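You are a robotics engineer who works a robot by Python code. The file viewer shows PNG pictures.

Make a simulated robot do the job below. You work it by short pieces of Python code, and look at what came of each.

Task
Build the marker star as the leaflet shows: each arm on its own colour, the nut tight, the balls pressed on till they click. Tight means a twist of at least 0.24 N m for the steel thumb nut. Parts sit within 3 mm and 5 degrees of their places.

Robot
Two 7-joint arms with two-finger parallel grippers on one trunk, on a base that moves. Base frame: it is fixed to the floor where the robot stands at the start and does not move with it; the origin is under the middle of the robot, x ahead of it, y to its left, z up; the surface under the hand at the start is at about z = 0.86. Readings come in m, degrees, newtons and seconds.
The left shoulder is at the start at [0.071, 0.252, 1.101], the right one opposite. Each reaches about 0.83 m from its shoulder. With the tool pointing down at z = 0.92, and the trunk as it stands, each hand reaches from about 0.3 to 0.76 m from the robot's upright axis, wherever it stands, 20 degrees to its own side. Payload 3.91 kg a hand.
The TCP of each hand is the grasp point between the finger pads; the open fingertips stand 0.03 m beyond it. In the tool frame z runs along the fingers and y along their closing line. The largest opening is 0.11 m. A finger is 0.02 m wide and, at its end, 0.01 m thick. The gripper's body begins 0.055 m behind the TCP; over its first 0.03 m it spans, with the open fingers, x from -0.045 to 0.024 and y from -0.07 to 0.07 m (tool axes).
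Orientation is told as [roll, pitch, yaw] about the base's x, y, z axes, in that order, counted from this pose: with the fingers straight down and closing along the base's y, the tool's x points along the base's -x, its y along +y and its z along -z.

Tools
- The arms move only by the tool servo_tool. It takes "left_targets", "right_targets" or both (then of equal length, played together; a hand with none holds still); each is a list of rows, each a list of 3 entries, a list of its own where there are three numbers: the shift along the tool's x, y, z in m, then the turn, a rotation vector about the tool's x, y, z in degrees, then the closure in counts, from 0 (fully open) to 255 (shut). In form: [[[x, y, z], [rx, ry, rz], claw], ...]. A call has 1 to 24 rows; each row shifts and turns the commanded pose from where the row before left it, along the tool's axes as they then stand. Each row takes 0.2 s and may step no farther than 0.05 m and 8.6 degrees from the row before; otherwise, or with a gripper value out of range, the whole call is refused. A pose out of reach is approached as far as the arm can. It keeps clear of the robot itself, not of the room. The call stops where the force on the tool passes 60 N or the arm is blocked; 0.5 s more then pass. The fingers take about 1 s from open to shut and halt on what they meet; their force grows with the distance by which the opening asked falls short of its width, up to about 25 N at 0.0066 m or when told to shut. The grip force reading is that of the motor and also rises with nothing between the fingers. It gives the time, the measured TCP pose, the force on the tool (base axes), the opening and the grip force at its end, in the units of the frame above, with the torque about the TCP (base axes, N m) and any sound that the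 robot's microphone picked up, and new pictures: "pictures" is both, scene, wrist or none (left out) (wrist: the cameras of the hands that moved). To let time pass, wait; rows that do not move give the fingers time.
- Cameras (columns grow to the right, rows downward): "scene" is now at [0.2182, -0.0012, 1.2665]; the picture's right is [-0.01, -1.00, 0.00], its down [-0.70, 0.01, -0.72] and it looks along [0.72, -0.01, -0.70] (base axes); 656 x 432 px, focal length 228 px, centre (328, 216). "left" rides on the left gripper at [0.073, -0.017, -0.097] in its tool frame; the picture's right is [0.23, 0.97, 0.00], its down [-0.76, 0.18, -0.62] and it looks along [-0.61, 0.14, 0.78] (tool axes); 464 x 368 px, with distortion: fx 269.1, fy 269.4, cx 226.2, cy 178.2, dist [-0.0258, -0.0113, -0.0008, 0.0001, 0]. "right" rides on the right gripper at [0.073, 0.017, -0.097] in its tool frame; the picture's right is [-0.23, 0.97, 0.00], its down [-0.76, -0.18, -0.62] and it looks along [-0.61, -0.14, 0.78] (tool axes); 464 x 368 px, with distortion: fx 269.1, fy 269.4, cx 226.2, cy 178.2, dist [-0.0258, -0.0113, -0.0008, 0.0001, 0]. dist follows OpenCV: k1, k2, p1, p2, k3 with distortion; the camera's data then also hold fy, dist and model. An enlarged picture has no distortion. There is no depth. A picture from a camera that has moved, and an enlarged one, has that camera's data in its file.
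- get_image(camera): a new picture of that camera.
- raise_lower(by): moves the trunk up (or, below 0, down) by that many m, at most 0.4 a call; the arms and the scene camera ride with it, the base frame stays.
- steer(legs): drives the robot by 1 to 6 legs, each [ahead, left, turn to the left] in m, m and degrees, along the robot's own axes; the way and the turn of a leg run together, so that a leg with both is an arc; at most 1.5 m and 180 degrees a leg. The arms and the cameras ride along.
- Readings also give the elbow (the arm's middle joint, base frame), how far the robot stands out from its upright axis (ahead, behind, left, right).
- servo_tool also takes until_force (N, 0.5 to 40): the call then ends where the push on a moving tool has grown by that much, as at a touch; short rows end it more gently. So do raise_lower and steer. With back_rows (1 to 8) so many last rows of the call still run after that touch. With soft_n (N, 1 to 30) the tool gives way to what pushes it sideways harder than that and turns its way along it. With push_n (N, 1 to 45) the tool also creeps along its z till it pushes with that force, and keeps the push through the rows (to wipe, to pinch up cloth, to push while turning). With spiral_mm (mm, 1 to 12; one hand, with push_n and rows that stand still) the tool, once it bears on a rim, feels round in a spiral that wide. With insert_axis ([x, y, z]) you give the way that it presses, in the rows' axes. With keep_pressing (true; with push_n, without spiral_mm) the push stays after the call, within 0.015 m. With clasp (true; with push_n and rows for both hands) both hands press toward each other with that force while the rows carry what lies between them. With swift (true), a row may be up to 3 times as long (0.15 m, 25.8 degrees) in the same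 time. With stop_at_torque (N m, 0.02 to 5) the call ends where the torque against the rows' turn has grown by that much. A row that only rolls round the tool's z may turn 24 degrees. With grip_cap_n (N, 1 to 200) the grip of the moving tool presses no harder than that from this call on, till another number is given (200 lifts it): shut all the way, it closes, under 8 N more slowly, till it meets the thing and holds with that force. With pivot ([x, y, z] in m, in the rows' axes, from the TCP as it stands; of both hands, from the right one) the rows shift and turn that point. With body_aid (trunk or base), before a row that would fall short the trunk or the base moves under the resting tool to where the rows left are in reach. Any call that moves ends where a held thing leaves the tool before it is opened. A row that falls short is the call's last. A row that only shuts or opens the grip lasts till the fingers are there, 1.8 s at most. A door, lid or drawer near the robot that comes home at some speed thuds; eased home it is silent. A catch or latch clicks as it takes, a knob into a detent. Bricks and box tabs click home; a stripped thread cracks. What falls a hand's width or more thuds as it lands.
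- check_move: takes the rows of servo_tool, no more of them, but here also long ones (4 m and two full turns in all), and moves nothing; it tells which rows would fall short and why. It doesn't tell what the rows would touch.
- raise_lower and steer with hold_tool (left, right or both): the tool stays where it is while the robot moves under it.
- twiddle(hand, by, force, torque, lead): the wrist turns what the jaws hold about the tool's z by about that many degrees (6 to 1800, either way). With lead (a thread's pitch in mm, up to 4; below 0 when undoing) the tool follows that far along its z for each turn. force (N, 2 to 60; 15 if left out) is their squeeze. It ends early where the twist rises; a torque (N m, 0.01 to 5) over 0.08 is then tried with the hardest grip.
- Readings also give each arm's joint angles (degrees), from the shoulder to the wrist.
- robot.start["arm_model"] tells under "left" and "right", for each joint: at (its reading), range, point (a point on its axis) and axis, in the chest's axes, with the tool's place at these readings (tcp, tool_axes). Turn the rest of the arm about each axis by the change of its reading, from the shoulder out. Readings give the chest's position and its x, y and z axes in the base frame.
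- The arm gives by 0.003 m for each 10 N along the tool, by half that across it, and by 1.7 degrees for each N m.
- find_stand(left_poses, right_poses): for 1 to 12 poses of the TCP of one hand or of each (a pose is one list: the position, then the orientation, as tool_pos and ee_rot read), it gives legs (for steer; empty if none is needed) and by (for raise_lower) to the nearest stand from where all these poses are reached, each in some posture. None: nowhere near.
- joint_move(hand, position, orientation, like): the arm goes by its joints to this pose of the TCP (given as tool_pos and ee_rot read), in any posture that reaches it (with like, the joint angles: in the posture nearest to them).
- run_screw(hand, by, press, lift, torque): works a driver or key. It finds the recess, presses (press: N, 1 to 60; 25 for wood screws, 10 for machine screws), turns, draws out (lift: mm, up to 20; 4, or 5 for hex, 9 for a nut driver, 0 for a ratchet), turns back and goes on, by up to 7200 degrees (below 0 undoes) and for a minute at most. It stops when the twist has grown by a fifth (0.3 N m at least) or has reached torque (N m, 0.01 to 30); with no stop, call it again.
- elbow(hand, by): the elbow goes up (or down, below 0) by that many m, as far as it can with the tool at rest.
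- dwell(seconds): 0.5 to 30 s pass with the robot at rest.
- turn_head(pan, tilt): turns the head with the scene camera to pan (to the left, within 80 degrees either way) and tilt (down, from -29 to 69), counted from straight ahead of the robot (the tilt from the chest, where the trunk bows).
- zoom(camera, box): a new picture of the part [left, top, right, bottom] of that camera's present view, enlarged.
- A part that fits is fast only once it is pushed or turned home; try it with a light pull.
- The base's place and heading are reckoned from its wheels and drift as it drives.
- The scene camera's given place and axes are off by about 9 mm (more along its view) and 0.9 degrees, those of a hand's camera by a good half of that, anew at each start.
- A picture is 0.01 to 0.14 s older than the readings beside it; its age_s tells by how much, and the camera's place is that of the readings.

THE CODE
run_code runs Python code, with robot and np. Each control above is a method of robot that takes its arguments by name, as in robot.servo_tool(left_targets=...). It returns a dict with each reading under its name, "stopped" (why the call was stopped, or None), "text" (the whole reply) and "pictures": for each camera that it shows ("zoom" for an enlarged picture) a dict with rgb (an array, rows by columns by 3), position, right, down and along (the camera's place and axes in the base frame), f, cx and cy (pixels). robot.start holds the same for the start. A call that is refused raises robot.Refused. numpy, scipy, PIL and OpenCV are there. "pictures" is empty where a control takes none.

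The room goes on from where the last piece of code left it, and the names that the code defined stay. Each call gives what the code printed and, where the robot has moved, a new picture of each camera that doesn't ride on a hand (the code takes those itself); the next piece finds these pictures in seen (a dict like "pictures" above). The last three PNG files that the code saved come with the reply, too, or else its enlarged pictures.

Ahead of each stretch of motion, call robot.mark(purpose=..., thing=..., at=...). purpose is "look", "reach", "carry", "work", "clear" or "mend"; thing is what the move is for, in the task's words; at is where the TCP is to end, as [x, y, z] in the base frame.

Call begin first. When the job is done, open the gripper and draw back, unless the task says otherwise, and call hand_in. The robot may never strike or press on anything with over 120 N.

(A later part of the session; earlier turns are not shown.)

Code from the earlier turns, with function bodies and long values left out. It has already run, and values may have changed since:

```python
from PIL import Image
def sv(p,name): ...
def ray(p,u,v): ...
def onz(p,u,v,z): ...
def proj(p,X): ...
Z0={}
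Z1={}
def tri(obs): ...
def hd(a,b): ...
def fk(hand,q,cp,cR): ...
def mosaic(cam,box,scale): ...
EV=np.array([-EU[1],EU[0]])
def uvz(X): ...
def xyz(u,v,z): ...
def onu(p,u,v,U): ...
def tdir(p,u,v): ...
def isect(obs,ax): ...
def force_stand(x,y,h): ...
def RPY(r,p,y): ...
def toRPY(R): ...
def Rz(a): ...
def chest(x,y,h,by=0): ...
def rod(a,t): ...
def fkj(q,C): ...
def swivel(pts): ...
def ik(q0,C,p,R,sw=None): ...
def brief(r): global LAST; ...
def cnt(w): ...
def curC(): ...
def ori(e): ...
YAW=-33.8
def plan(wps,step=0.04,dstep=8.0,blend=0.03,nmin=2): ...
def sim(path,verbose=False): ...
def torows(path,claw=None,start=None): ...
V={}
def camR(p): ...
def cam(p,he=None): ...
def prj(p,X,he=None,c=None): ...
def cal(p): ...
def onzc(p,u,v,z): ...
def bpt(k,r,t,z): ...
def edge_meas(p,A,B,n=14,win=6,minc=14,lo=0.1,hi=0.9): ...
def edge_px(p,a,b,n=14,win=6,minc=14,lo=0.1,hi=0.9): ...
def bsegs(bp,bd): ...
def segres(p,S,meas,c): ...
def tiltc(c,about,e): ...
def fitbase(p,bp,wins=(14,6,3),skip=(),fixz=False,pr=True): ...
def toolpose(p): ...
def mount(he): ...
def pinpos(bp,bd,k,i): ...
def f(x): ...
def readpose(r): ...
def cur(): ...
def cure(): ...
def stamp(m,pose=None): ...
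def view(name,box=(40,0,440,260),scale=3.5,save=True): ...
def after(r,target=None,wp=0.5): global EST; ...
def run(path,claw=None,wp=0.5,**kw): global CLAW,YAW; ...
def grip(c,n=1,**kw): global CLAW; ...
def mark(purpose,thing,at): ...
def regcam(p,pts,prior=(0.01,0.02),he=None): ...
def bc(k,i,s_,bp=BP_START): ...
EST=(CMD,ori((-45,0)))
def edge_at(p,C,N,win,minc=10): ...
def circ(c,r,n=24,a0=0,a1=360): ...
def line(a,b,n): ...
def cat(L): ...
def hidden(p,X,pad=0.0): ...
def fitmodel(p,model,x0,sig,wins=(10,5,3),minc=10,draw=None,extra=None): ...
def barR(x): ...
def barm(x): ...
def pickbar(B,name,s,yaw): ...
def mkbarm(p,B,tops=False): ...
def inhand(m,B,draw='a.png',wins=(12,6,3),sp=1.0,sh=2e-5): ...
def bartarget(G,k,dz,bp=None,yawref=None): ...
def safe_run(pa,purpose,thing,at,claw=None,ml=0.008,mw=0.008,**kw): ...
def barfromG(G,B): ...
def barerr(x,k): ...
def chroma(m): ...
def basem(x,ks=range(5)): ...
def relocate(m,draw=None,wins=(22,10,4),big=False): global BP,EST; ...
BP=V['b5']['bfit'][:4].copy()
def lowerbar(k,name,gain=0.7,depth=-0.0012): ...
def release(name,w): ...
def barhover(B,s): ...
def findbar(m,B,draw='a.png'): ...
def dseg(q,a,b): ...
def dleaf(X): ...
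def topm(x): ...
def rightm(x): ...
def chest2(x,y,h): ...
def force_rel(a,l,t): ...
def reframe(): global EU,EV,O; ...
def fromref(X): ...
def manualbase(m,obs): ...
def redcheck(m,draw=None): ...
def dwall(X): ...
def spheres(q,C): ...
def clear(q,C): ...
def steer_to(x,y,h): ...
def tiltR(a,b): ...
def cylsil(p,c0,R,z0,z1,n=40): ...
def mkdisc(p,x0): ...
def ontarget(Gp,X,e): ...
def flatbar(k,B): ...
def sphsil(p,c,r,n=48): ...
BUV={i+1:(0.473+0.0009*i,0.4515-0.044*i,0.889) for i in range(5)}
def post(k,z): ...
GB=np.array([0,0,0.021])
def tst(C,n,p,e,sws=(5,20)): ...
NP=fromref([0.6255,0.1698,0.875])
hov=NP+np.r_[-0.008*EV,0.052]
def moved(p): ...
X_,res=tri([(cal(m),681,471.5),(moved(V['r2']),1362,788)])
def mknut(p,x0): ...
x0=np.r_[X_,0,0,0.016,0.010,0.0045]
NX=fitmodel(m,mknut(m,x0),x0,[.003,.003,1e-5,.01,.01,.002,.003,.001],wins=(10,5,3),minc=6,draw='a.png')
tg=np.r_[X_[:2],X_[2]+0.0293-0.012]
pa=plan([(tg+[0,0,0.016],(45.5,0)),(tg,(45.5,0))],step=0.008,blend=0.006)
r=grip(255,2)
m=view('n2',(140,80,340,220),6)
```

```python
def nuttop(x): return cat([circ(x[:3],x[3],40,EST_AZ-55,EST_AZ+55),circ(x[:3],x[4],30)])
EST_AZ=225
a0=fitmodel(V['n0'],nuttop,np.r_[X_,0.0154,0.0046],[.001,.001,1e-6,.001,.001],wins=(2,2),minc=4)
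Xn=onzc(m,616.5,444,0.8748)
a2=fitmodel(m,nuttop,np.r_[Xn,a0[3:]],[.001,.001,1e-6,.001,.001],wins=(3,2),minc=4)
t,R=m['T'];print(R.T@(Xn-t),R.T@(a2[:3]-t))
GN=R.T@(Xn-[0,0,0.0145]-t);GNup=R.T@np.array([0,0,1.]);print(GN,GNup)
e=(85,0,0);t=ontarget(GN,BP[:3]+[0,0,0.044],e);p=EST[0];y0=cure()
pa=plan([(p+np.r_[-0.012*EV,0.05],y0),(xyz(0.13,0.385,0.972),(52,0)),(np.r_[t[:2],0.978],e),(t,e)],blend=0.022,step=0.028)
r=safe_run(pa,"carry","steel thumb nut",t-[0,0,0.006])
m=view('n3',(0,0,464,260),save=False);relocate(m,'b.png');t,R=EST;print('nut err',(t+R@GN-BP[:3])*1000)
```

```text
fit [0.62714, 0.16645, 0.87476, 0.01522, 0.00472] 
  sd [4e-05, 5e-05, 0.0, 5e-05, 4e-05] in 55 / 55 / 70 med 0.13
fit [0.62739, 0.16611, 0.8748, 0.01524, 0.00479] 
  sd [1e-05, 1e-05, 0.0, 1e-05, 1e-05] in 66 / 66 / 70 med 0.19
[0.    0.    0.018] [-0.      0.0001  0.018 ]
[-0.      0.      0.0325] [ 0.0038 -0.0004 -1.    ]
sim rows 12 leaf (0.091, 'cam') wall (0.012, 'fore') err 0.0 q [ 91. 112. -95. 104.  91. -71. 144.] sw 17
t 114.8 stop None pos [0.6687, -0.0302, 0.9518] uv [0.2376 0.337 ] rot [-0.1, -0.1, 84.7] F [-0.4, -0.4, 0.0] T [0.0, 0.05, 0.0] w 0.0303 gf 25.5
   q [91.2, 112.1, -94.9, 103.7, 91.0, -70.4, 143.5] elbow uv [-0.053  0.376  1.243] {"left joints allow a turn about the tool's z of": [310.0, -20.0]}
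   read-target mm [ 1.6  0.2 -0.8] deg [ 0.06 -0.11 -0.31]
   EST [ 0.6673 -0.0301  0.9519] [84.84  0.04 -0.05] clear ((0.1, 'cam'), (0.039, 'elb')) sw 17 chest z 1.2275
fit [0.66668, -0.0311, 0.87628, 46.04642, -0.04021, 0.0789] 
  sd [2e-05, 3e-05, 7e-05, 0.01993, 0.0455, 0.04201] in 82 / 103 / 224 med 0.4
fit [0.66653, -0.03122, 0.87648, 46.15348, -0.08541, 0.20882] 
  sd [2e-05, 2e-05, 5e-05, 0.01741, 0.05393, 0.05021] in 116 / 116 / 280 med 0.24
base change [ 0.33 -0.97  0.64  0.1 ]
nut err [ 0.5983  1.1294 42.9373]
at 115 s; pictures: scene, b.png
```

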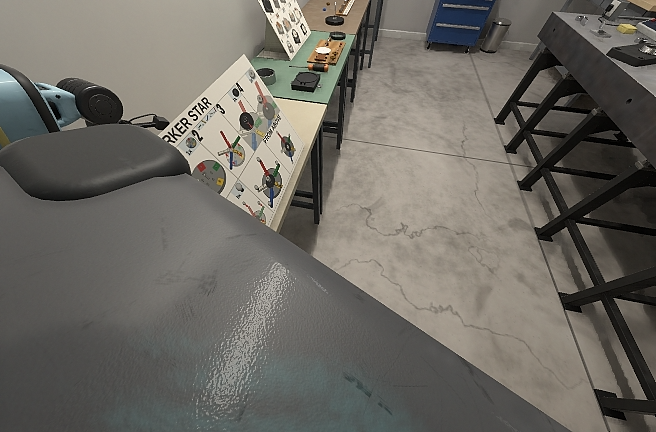

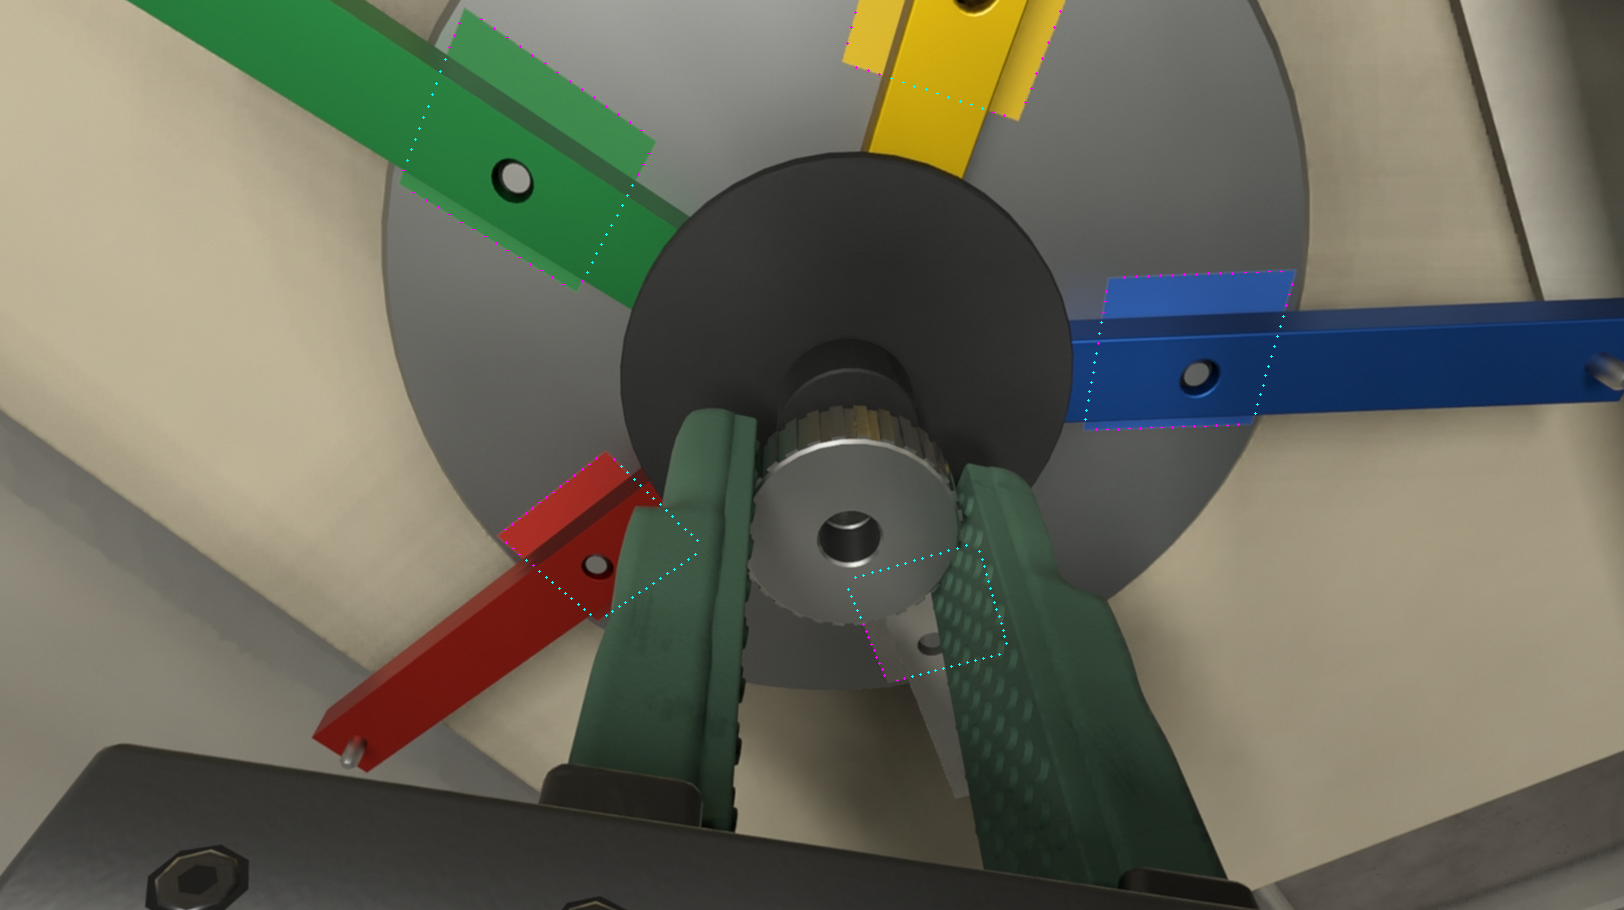

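```python
e=(cure()[0],0,0);p=EST[0];t=ontarget(GN,BP[:3]+[0,0,0.040],e);t[:2]=p[:2]+0.7*(t[:2]-p[:2]);t2=t+[0,0,-0.009]
pa=np.vstack([plan([(t,e)],step=0.003,blend=0.0002,nmin=2),[np.r_[t+(t2-t)*k,e] for k in np.linspace(0,1,9)[1:]]])
mark("carry","steel thumb nut",t-[0,0,0.004])
r=run(pa,until_force=4)
m=view('n4',(0,0,464,260));relocate(m,wins=(12,5));t,R=EST;print('nut err',(t+R@GN-BP[:3])*1000)
```

```text
t 117.2 stop stopped in row 10 (left hand): the force on the tool changed by as much as was asked; the commanded pose now lies on the row's line, as far along as the tool got pos [0.6667, -0.0309, 0.9415] uv [0.2367 0.3351] rot [-0.1, 0.0, 84.7] F [0.0, 0.0, 0.0] T [0.02, 0.01, 0.01] w 0.0303 gf 24.9
   q [90.6, 111.5, -96.2, 103.5, 90.7, -68.6, 143.8] elbow uv [-0.049  0.374  1.246] {"left joints allow a turn about the tool's z of": [310.0, -20.0], 'stopped in row 10 (left hand)': "the force on the tool changed by as much as was asked; the commanded pose now lies on the row's line, as far along as the tool got"}
   read-target mm [-0.   0.3  1.7] deg [-0.   -0.16 -0.2 ]
   EST [ 0.6669 -0.0305  0.9417] [84.64  0.01 -0.16] clear ((0.102, 'body'), (0.039, 'elb')) sw 18 chest z 1.2275
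fit [0.66724, -0.03083, 0.87605, 45.937, -0.0578, 0.05448] 
  sd [2e-05, 3e-05, 6e-05, 0.01867, 0.04365, 0.03926] in 79 / 102 / 224 med 0.42
fit [0.66708, -0.03093, 0.87618, 46.01963, -0.14376, 0.13521] 
  sd [2e-05, 2e-05, 5e-05, 0.01617, 0.05078, 0.04664] in 115 / 120 / 280 med 0.26
base change [ 0.43  0.34 -0.29 -0.13]
nut err [-0.1583  0.3846 33.0284]
at 117 s; pictures: scene, v_n4.png
```

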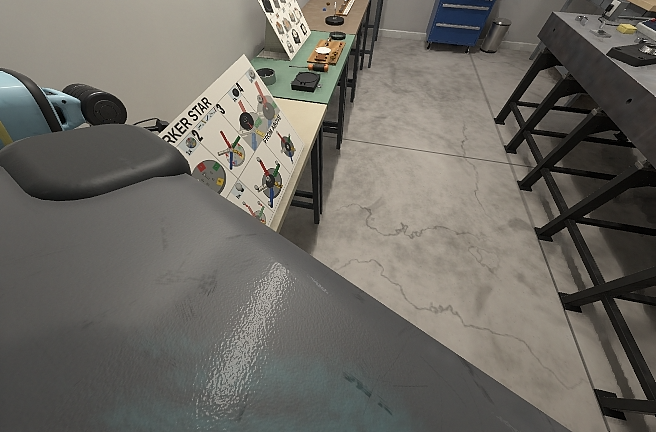

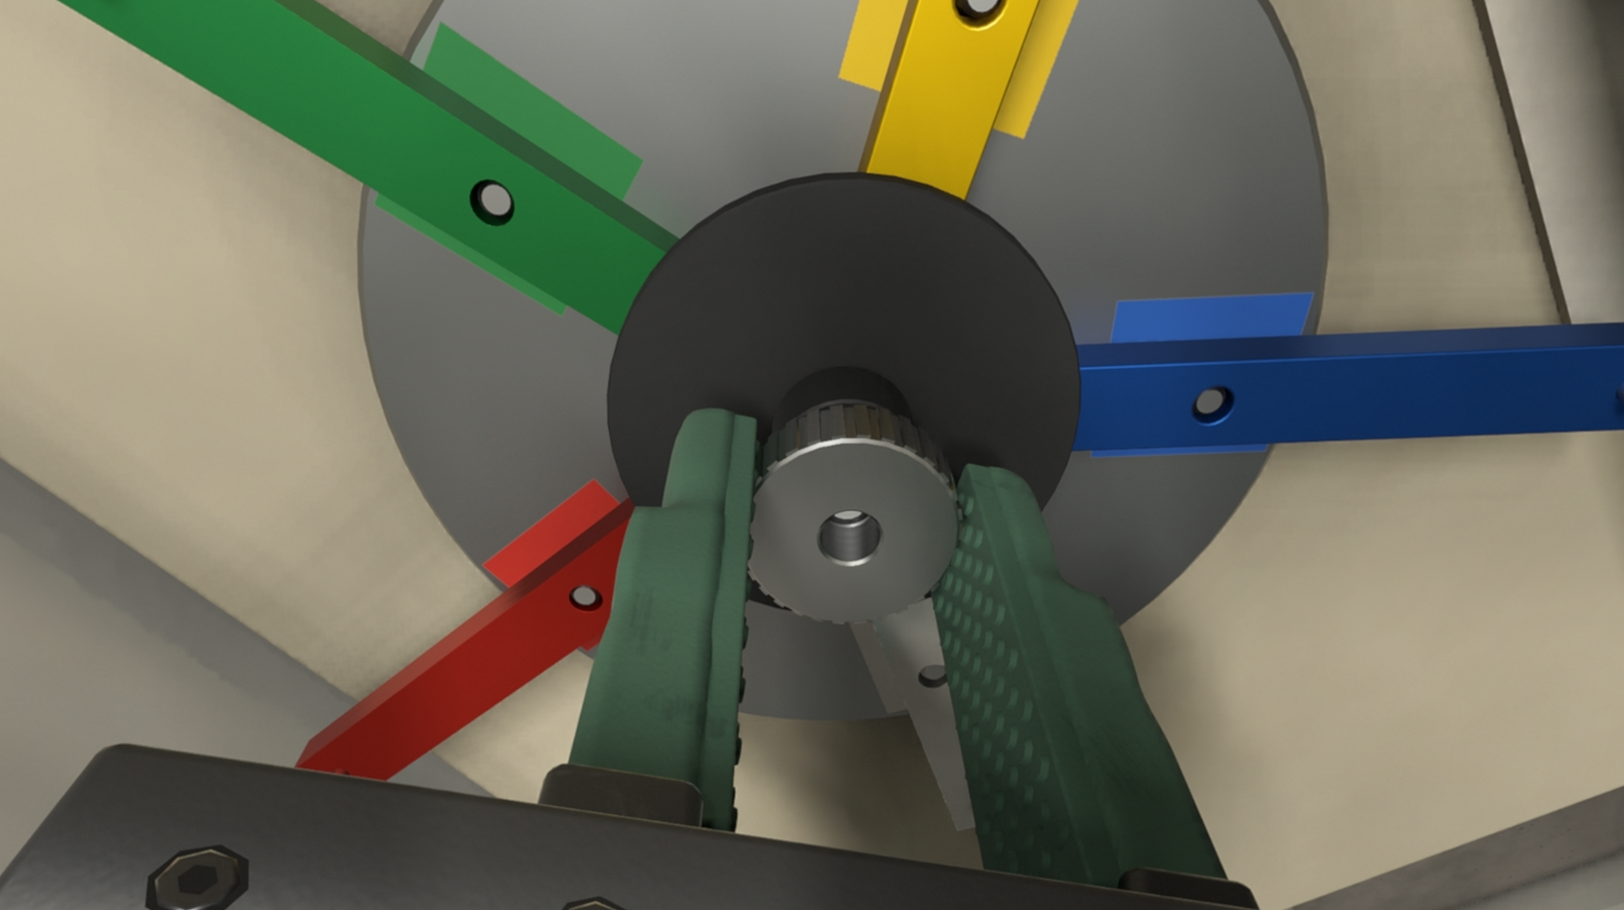

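```python
mark("work","steel thumb nut",EST[0]-[0,0,0.005])
rows=[[[0,0,0],[0,0,a],255] for a in [6,12,18]+[20]*12+[12]]
print(robot.check_move(left_targets=rows)['text'])
r=robot.servo_tool(left_targets=rows,push_n=4,stop_at_torque=0.2);brief(r);YAW-=288;after(r);print(r['text'][-400:])
m=view('n5',(0,0,464,260));relocate(m,wins=(16,8,4));t,R=EST;print('nut err',(t+R@GN-BP[:3])*1000)
```

```text
every row is in reach
t 121.3 stop None pos [0.6666, -0.03, 0.9412] uv [0.236  0.3356] rot [0.2, 0.1, 156.9] F [1.3, 0.9, 2.0] T [0.01, 0.02, -0.01] w 0.0303 gf 24.9
   q [78.3, 111.3, -88.9, 103.4, 94.5, -63.4, -144.6] elbow uv [-0.04   0.371  1.265] {"left joints allow a turn about the tool's z of": [20.0, -310.0]}
   EST [ 0.6665 -0.0306  0.9412] [-203.21   -0.13    0.17] clear ((0.083, 'body'), (0.044, 'elb')) sw 24 chest z 1.2275
ight_elbow: [-0.3203, -0.5067, 1.3231]
left joints allow a turn about the tool's z of: [20.0, -310.0]
trunk travel left (down, up): [-0.475, 0.039]
robot x, y, heading: [-0.0152, -0.0698, -67.4]
stands out: [0.432, 0.28, 0.734, 0.521]
chest position: [-0.0081, -0.0867, 1.2275]
chest axes: [[0.3669, -0.8879, -0.2775], [0.9242, 0.3819, 0.0001], [0.1059, -0.2565, 0.9607]]
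head pan, tilt: [34.9, 54.9]
fit [0.667, -0.0308, 0.8772, 45.88089, 0.05822, 0.06075] 
  sd [3e-05, 2e-05, 6e-05, 0.01706, 0.03922, 0.04329] in 73 / 103 / 224 med 0.6
fit [0.66682, -0.03077, 0.87674, 45.9557, 0.02471, 0.26883] 
  sd [2e-05, 1e-05, 4e-05, 0.0138, 0.03731, 0.04839] in 122 / 123 / 280 med 0.13
base change [-0.11 -0.04  0.56 -0.06]
nut err [-0.4595  0.0834 31.9129]
at 121 s; pictures: scene, v_n5.png
```

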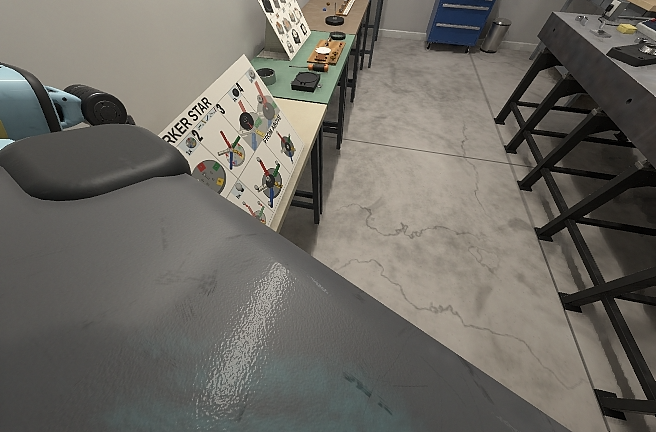

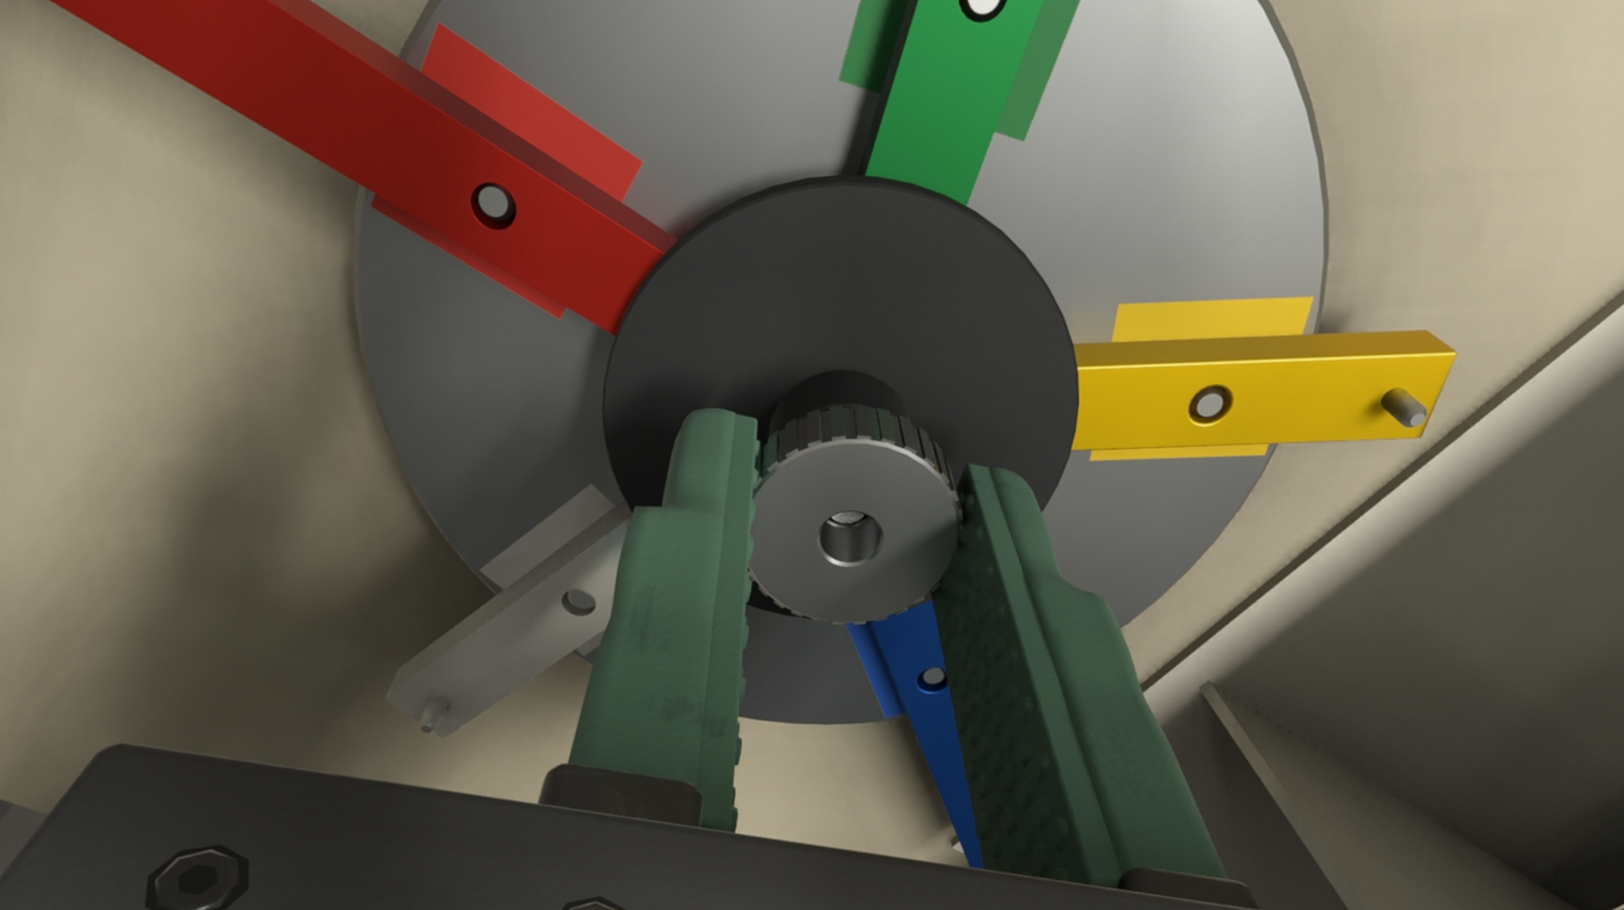

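```python
mark("work","steel thumb nut",EST[0]-[0,0,0.004])
r=robot.twiddle(hand="left",by=1600,force=15,torque=0.36,lead=1.25);brief(r)
YAW=r['left_joint angles'][6]-59;after(r);CLAW=cnt(r['left_grip_width'])
m=view('n6',(0,0,464,260));relocate(m,wins=(22,10,4));t,R=EST;print('tool',(t+R@GN-BP[:3])*1000)
```

```text
t 181.5 stop the twist at the wrist rose to the torque asked for pos [0.6666, -0.0301, 0.9364] uv [0.236  0.3356] rot [-0.3, 0.4, -60.0] F [0.1, 0.3, 0.8] T [0.01, -0.04, 0.0] w 0.0474 gf 0.0
   q [37.4, 114.2, -65.2, 102.7, 109.4, -46.9, -5.7] elbow uv [0.007 0.347 1.329] {'left_mean force': [0.41, 0.43, 0.26], 'right_mean force': [-0.27, 0.11, -0.03], 'fingers rolled': 1225.0, 'strokes': 10}
   EST [ 0.6661 -0.031   0.936 ] [-60.04  -0.39  -0.32] clear ((0.083, 'body'), (0.083, 'elb')) sw 45 chest z 1.2275
fit [0.66606, -0.03104, 0.87677, 46.02254, 0.12236, -0.05554] 
  sd [3e-05, 3e-05, 6e-05, 0.01629, 0.03819, 0.0422] in 70 / 89 / 224 med 0.27
fit [0.66604, -0.0311, 0.87684, 45.92168, -0.13318, -0.03239] 
  sd [2e-05, 2e-05, 5e-05, 0.01723, 0.05355, 0.04604] in 102 / 110 / 280 med 0.26
base change [-1.12 -0.16  0.1  -0.03]
tool [-0.1249  0.0999 26.6511]
at 182 s; pictures: scene, v_n6.png
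```

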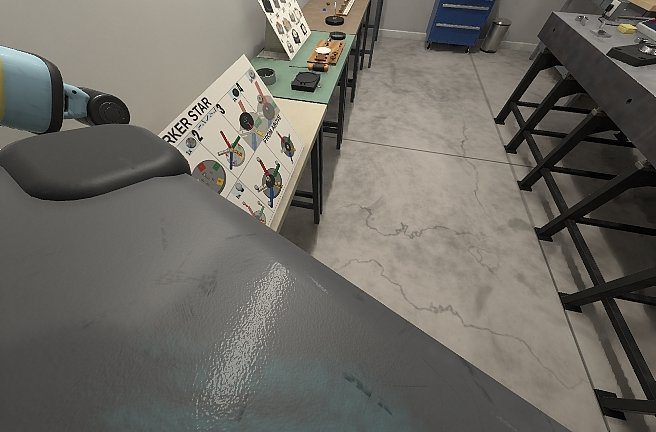

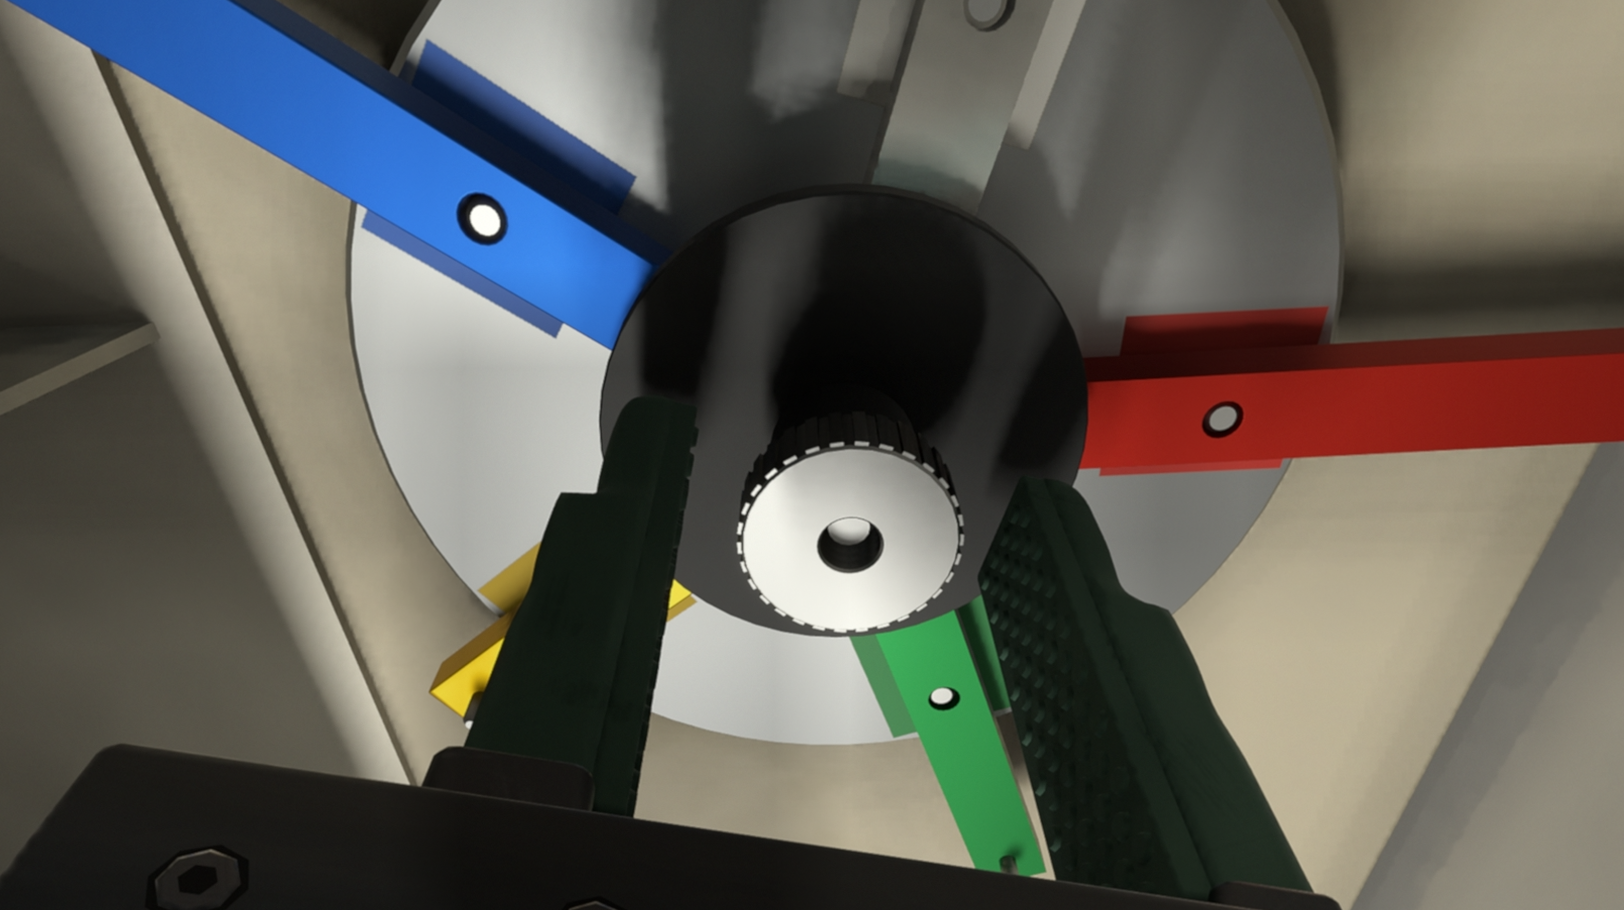

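```python
EST_AZ=120
x=fitmodel(m,lambda x:cat([circ(x[:3],0.01523,60),circ(x[:3],0.00475,30)]),BP[:3]+[0,0,0.0423],[.001,.001,.003],wins=(3,2),minc=6);print('nut top',(x-BP[:3])*1000)
print([ (h,np.round((onzc(m,850.5,544.5,BP[2]+h)-BP[:3])*1000,1)) for h in (0.041,0.042,0.043)])
TILT=30
def ballhover(B,e,back=0.04): return ontarget(GB+[0,0,back],B,e)
B=xyz(*BUV[5]);e=(-70,TILT,0);hov=ballhover(B,e);p=EST[0];y0=cure()
pa=plan([(p+[0,0,0.04],y0),(ballhover(B,e,0.075),e),(hov,e)],blend=0.022,step=0.03);sim(pa,True);print(robot.check_move(left_targets=torows(pa))['text'])
```

```text
fit [0.66621, -0.03112, 0.91912] 
  sd [4e-05, 4e-05, 9e-05] in 76 / 80 / 90 med 0.19
nut top [ 0.198  -0.1634 42.2764]
[(0.041, array([ 0.8, -0.6, 41. ])), (0.042, array([ 0.3, -0.1, 42. ])), (0.043, array([-0.2,  0.3, 43. ]))]
[0.236 0.335 0.946] [-60.  -1.  -0.] [ 38. 115. -65. 103. 110. -48.  -6.] 0.0 (0.086, 'body') (0.082, 'elb') 45
[0.24  0.334 0.968] [-60.   0.  -0.] [ 39. 118. -63. 104. 112. -50.  -7.] 0.0 (0.089, 'body') (0.081, 'elb') 44
[0.261 0.33  0.976] [-61.   3.  -0.] [ 40. 116. -62. 102. 112. -50.  -8.] 0.0 (0.082, 'body') (0.08, 'elb') 41
[0.289 0.324 0.975] [-63.   8.  -0.] [ 41. 114. -60. 100. 111. -48.  -9.] 0.0 (0.078, 'body') (0.08, 'elb') 38
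[0.318 0.318 0.974] [-64.  12.  -0.] [ 42. 111. -58.  97. 110. -47. -11.] 0.0 (0.075, 'body') (0.08, 'elb') 35
[0.346 0.313 0.974] [-66.  17.  -0.] [ 43. 107. -56.  93. 110. -45. -13.] 0.0 (0.072, 'body') (0.079, 'elb') 31
[0.375 0.307 0.973] [-67.  21.  -0.] [ 44. 103. -55.  90. 110. -44. -16.] 0.0 (0.07, 'body') (0.079, 'elb') 28
[0.403 0.301 0.973] [-69.  25.  -0.] [ 45.  99. -53.  85. 110. -43. -19.] 0.0 (0.069, 'body') (0.08, 'elb') 23
[0.429 0.296 0.968] [-70.  29.  -0.] [ 46.  95. -52.  81. 109. -42. -23.] 0.0 (0.07, 'body') (0.084, 'elb') 19
[0.444 0.29  0.95 ] [-70.  30.   0.] [ 47.  90. -51.  77. 107. -42. -24.] 0.0 (0.061, 'body') (0.09, 'elb') 16
[0.449 0.288 0.942] [-70.  30.   0.] [ 47.  89. -51.  76. 106. -42. -24.] 0.0 (0.056, 'body') (0.093, 'elb') 15
sim rows 11 leaf (0.056, 'body') wall (0.079, 'elb') err 0.0 q [ 47.  89. -51.  76. 106. -42. -24.] sw 15
every row is in reach
at 182 s; pictures: scene
```

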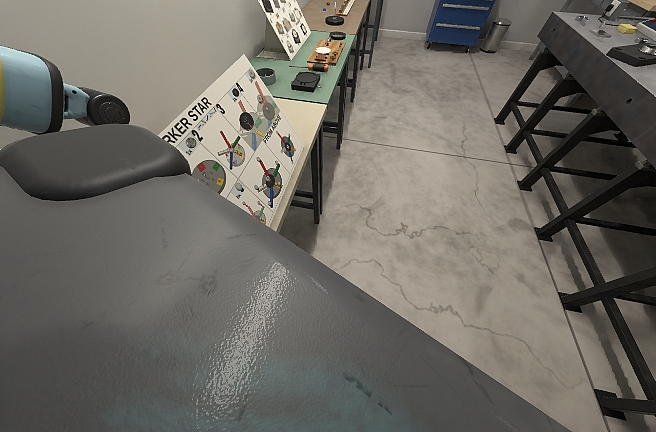

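```python
cl=np.interp(np.arange(len(pa)),[0,3,7],[CLAW,CLAW,cnt(0.0305)])
r=safe_run(pa,"reach","ball",ontarget(GB,B,e),claw=cl)
m=view('k5a',save=False)
def findball(m,B,draw=None,wins=(22,10,4,2),sz=0.002):
    return fitmodel(m,lambda x:sphsil(m,x,0.011,72),B,[.004,.004,sz],wins=wins,minc=10,draw=draw)
Bf=findball(m,B,'a.png');print((Bf-B)*1000)
```

```text
sim rows 11 leaf (0.056, 'body') wall (0.079, 'elb') err 0.0 q [ 47.  89. -51.  76. 106. -42. -24.] sw 15
t 184.2 stop None pos [0.7845, -0.2137, 0.9416] uv [0.4496 0.2911] rot [0.3, -30.0, -70.0] F [-0.6, 0.6, 0.6] T [0.0, 0.0, -0.01] w 0.0304 gf 0.1
   q [47.0, 88.7, -50.4, 75.1, 106.6, -42.5, -24.3] elbow uv [0.071 0.338 1.205] {"left joints allow a turn about the tool's z of": [140.0, -190.0]}
   read-target mm [2.  1.4 0.2] deg [-0.01 -0.18  0.06]
   EST [ 0.7828 -0.2145  0.9419] [-70.02  30.04   0.1 ] clear ((0.058, 'body'), (0.093, 'elb')) sw 15 chest z 1.2275
fit [0.79092, -0.24627, 0.88854] 
  sd [9e-05, 0.00015, 0.00012] in 67 / 67 / 72 med 0.21
[-1.353  -2.4151 -0.4615]
at 184 s; pictures: scene, a.png
```

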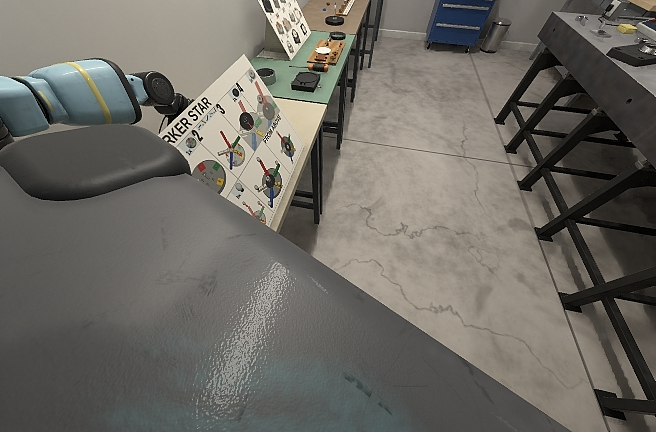

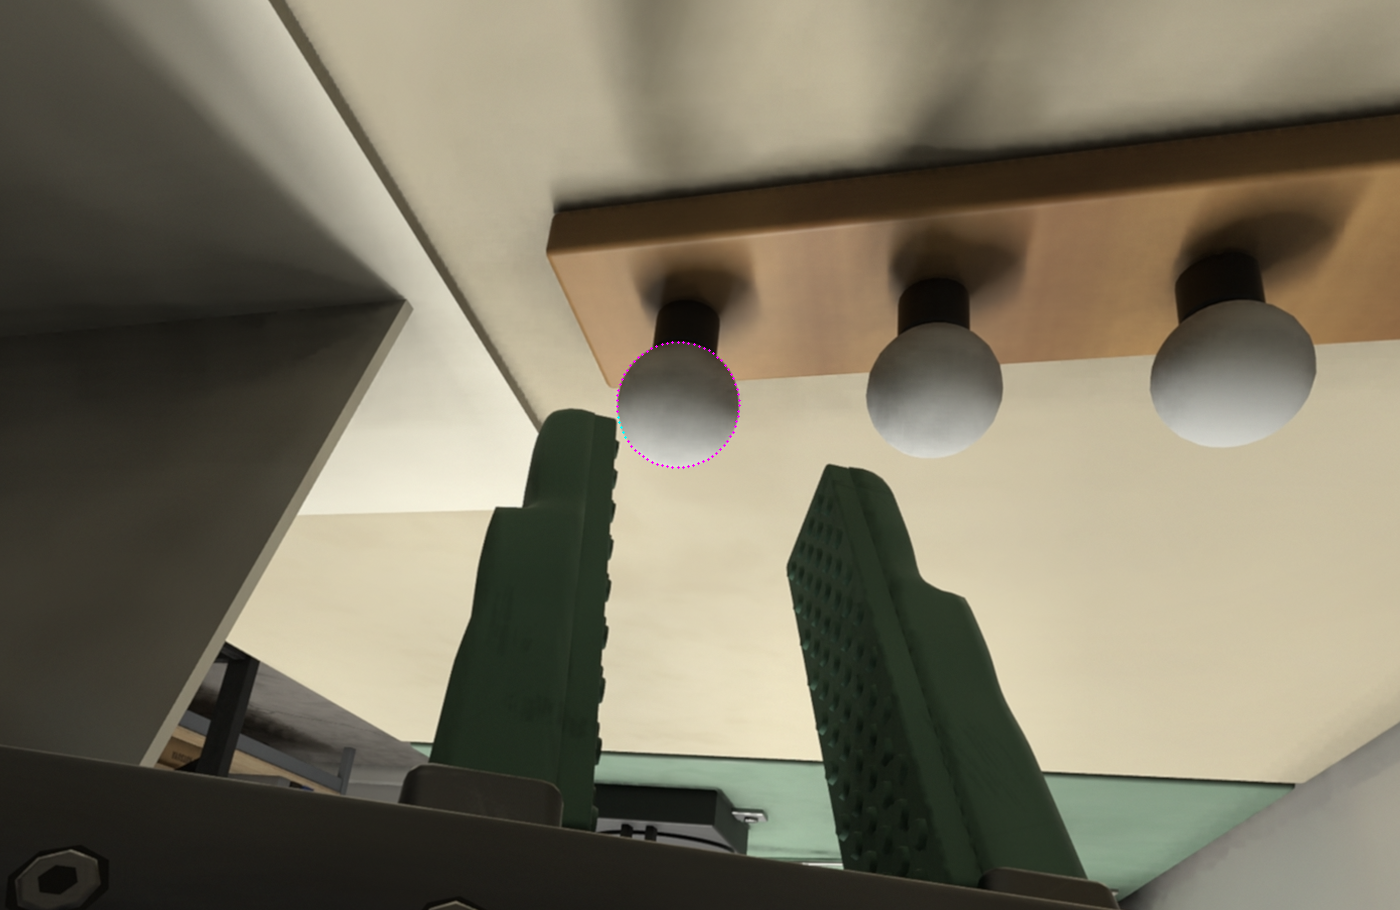

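```python
GB=np.array([0,0,0.020])
def toball(Bf,e):
    tg=ontarget(GB,Bf,e);pa=plan([(ballhover(Bf,e,0.022),e),(tg,e)],step=0.012,blend=0.009)
    return safe_run(pa,"reach","ball",tg)
SB=(160,60,340,200)
r=toball(Bf,e)
m=view('k5b',SB,5,save=False);Bf=findball(m,Bf,'a.png');t,R=EST;print('in tool',R.T@(Bf-t)*1000)
```

```text
sim rows 6 leaf (0.034, 'body') wall (0.093, 'elb') err 0.0 q [ 49.  81. -50.  69. 102. -43. -25.] sw 11
t 185.6 stop None pos [0.7875, -0.2368, 0.9041] uv [0.4682 0.277 ] rot [0.2, -30.0, -69.9] F [-0.6, 0.4, -0.5] T [0.01, -0.04, -0.04] w 0.0304 gf 0.1
   q [48.2, 81.1, -49.8, 68.9, 101.8, -42.9, -24.6] elbow uv [0.09  0.322 1.168] {"left joints allow a turn about the tool's z of": [140.0, -190.0]}
   read-target mm [-0.3  0.3 -1.4] deg [-0.02 -0.1   0.11]
   EST [ 0.7874 -0.2367  0.9052] [-69.97  30.03   0.05] clear ((0.033, 'body'), (0.108, 'elb')) sw 11 chest z 1.2275
fit [0.79229, -0.24633, 0.88922] 
  sd [5e-05, 8e-05, 5e-05] in 65 / 70 / 72 med 0.44
in tool [-1.3042  1.3211 19.1601]
at 186 s; pictures: scene, a.png
```

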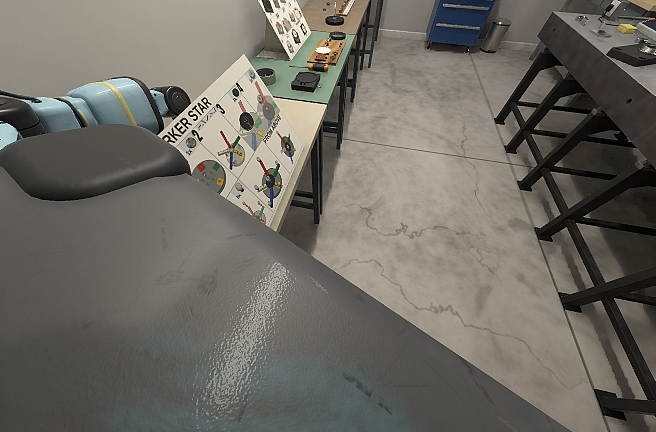

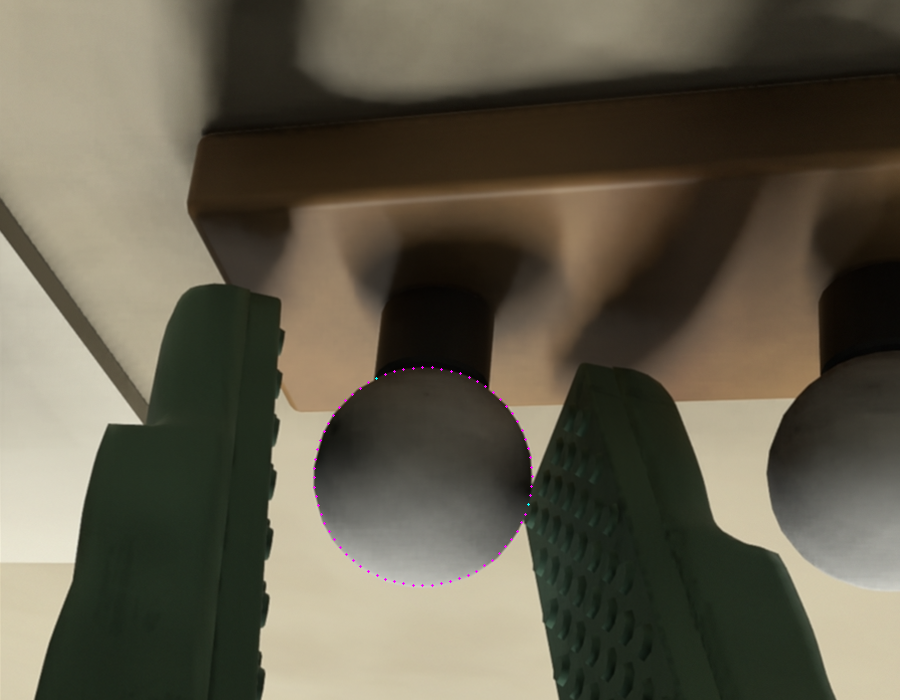

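```python
# ball: centre xyz, tiltx, tilty, stem radius, stem length
def mkball(p,x0,sph=True):
    def mod(x):
        R=tiltR(x[3],x[4]);d=R.T@(cam(p)[0]-x[:3]);az=np.degrees(np.arctan2(d[1],d[0]));ha=np.degrees(np.arccos(x[5]/np.hypot(d[0],d[1])))
        L=[circ([0,0,-x[6]],x[5],24,az-ha+8,az+ha-8)]
        for s_ in(-1,1):
            q=x[5]*np.array([np.cos(np.radians(az+s_*ha)),np.sin(np.radians(az+s_*ha)),0]);L.append(line(q+[0,0,-x[6]],q+[0,0,-0.0122],10))
        X,T=cat(L);return cat([(x[:3]+X@R.T,T@R.T),sphsil(p,x[:3],0.011,72)])
    return mod
p=V['k5a']
for uv in [(678,405),(934,390),(1233,373)]:
    b=findball(p,onzc(p,*uv,0.8885));x0=np.r_[b,0,0,0.0058,0.019];xs=fitmodel(p,mkball(p,x0),x0,[.002,.002,.002,.01,.01,.001,.002],wins=(6,3,2),minc=5);print(uvz(xs[:3]))
def closeball(Bf):
    global CLAW,EST
    t,R=EST;d=R.T@(Bf-t);sh=np.array([d[0]*0.6 if abs(d[0])>0.001 else 0,d[1]*0.9 if abs(d[1])>0.0004 else 0,0])
    rows=([[[float(v) for v in sh],[0,0,0],CLAW]] if np.any(sh) else [])+[[[0,0,0],[0,0,0],255]]*2
    r=robot.servo_tool(left_targets=rows);CLAW=255;brief(r);after(r,np.r_[t+R@sh,cure()],0.65);return r
r=closeball(Bf)
m=view('k5c',SB,5,save=False);x0=np.r_[Bf,0,0,xs[5:]];KX=fitmodel(m,mkball(m,x0),x0,[.002,.002,.002,3,3,1e-5,1e-5],wins=(12,6,3,2),minc=4,draw='a.png')
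```

```text
fit [0.79092, -0.24627, 0.88853] 
  sd [9e-05, 0.00015, 0.00012] in 67 / 67 / 72 med 0.21
fit [0.79093, -0.24628, 0.88853, 9e-05, -0.0001, 0.00595, 0.01899] 
  sd [8e-05, 0.00015, 0.00012, 0.00999, 0.00996, 2e-05, 5e-05] in 111 / 111 / 116 med 0.12
[0.4774 0.2728 0.8885]
fit [0.82193, -0.2148, 0.88844] 
  sd [0.00011, 0.0001, 0.00011] in 70 / 70 / 72 med 0.25
fit [0.82193, -0.2148, 0.88844, 6e-05, -8e-05, 0.00597, 0.01895] 
  sd [0.00011, 0.0001, 0.00011, 0.00996, 0.00996, 2e-05, 5e-05] in 114 / 114 / 116 med 0.16
[0.4766 0.317  0.8884]
fit [0.85278, -0.18317, 0.88851] 
  sd [0.00012, 6e-05, 9e-05] in 72 / 72 / 72 med 0.22
fit [0.85278, -0.18317, 0.88851, 0.00037, -0.00025, 0.00597, 0.01894] 
  sd [0.00012, 6e-05, 9e-05, 0.00992, 0.00998, 2e-05, 5e-05] in 115 / 115 / 116 med 0.2
[0.4757 0.3612 0.8885]
t 186.5 stop None pos [0.7873, -0.2363, 0.9044] uv [0.4677 0.2772] rot [0.2, -30.0, -69.9] F [0.5, -0.5, -0.3] T [0.01, 0.01, -0.01] w 0.0204 gf 25.7
   q [48.4, 81.0, -49.7, 68.7, 101.6, -43.1, -24.6] elbow uv [0.091 0.321 1.169] {'left_mean force': [0.36, 0.16, -0.08], 'right_mean force': [-0.41, 0.02, 0.14], "left joints allow a turn about the tool's z of": [140.0, -190.0]}
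   read-target mm [-1.2  0.5 -0.3] deg [ 0.   -0.08  0.08]
   EST [ 0.7883 -0.2368  0.9054] [-69.96  30.03   0.08] clear ((0.034, 'body'), (0.109, 'elb')) sw 10 chest z 1.2275
fit [0.792, -0.24621, 0.88836, 2.95497, 1.21927, 0.00597, 0.01894] 
  sd [8e-05, 0.0001, 7e-05, 0.26289, 0.2008, 1e-05, 1e-05] in 65 / 73 / 116 med 0.27
at 187 s; pictures: scene, a.png
```

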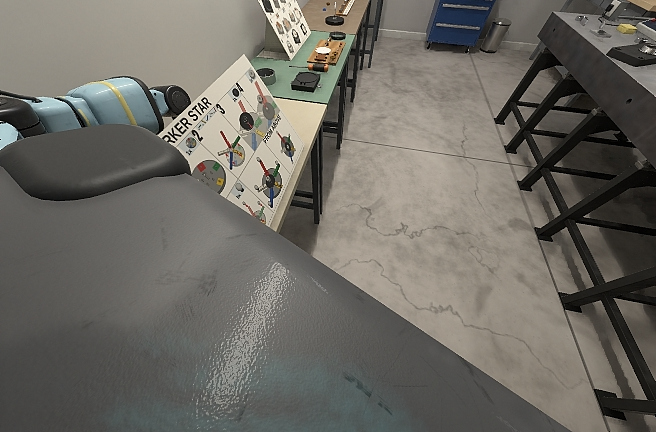

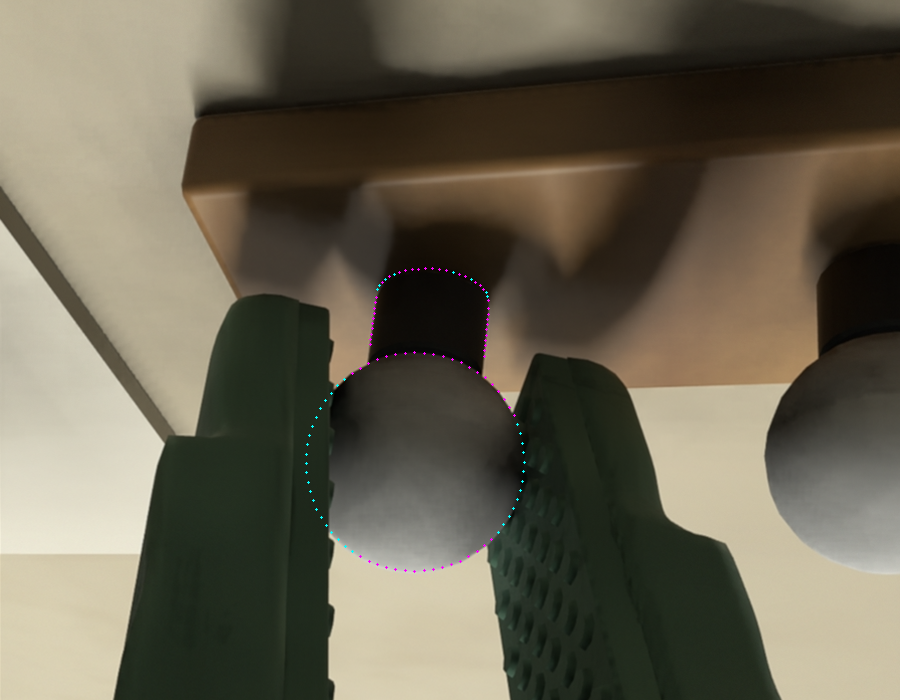

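```python
t,R=m['T'];GK=(R.T@(KX[:3]-t),R.T@tiltR(KX[3],KX[4])[:,2]);print(GK)
e=(-70,TILT,0)
mark("carry","ball",ontarget(GK[0],post(3,0.029),e))
r=run(plan([(EST[0]+[0,0,0.024],cure())],step=0.008,blend=0.004))
def ballinhand(m,draw=None,wins=(8,4,2),st_=2):
    global GK
    t,R=m['T'];a=R@GK[1];x0=np.r_[t+R@GK[0],-np.degrees(a[1]),np.degrees(a[0]),0.00597,0.01895]
    x=fitmodel(m,mkball(m,x0),x0,[.001,.001,.001,st_,st_,1e-5,1e-5],wins=wins,minc=4,draw=draw);GK=(R.T@(x[:3]-t),R.T@tiltR(x[3],x[4])[:,2])
    print('ball in tool',GK[0]*1000,'axis: fwd tilt',np.round(np.degrees(np.arctan2(-GK[1][0],-GK[1][2])),1),'side',np.round(np.degrees(np.arcsin(GK[1][1])),1));return x
m=view('k5d',(130,30,340,200),5,save=False);x=ballinhand(m,'a.png')
```

```text
(array([-0.0002,  0.0002,  0.0198]), array([-0.548 ,  0.0035, -0.8365]))
t 187.8 stop None pos [0.789, -0.2383, 0.929] uv [0.4703 0.2771] rot [0.2, -30.0, -69.9] F [-0.1, 0.5, 0.5] T [-0.01, -0.02, -0.02] w 0.0204 gf 25.4
   q [49.5, 83.0, -48.7, 70.8, 100.9, -45.4, -22.9] elbow uv [0.085 0.327 1.179] {"left joints allow a turn about the tool's z of": [150.0, -190.0]}
   read-target mm [ 0.1 -0.9 -0.3] deg [-0.02 -0.09  0.09]
   EST [ 0.7883 -0.2372  0.9293] [-69.94  30.06   0.13] clear ((0.042, 'body'), (0.104, 'elb')) sw 9 chest z 1.2275
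fit [0.79197, -0.24658, 0.91229, -0.21727, -0.90026, 0.00598, 0.01895] 
  sd [8e-05, 0.00011, 7e-05, 0.18944, 0.16163, 1e-05, 1e-05] in 77 / 80 / 116 med 0.3
ball in tool [-0.1559  0.1874 19.7421] axis: fwd tilt 29.5 side -0.7
at 188 s; pictures: scene, a.png
```

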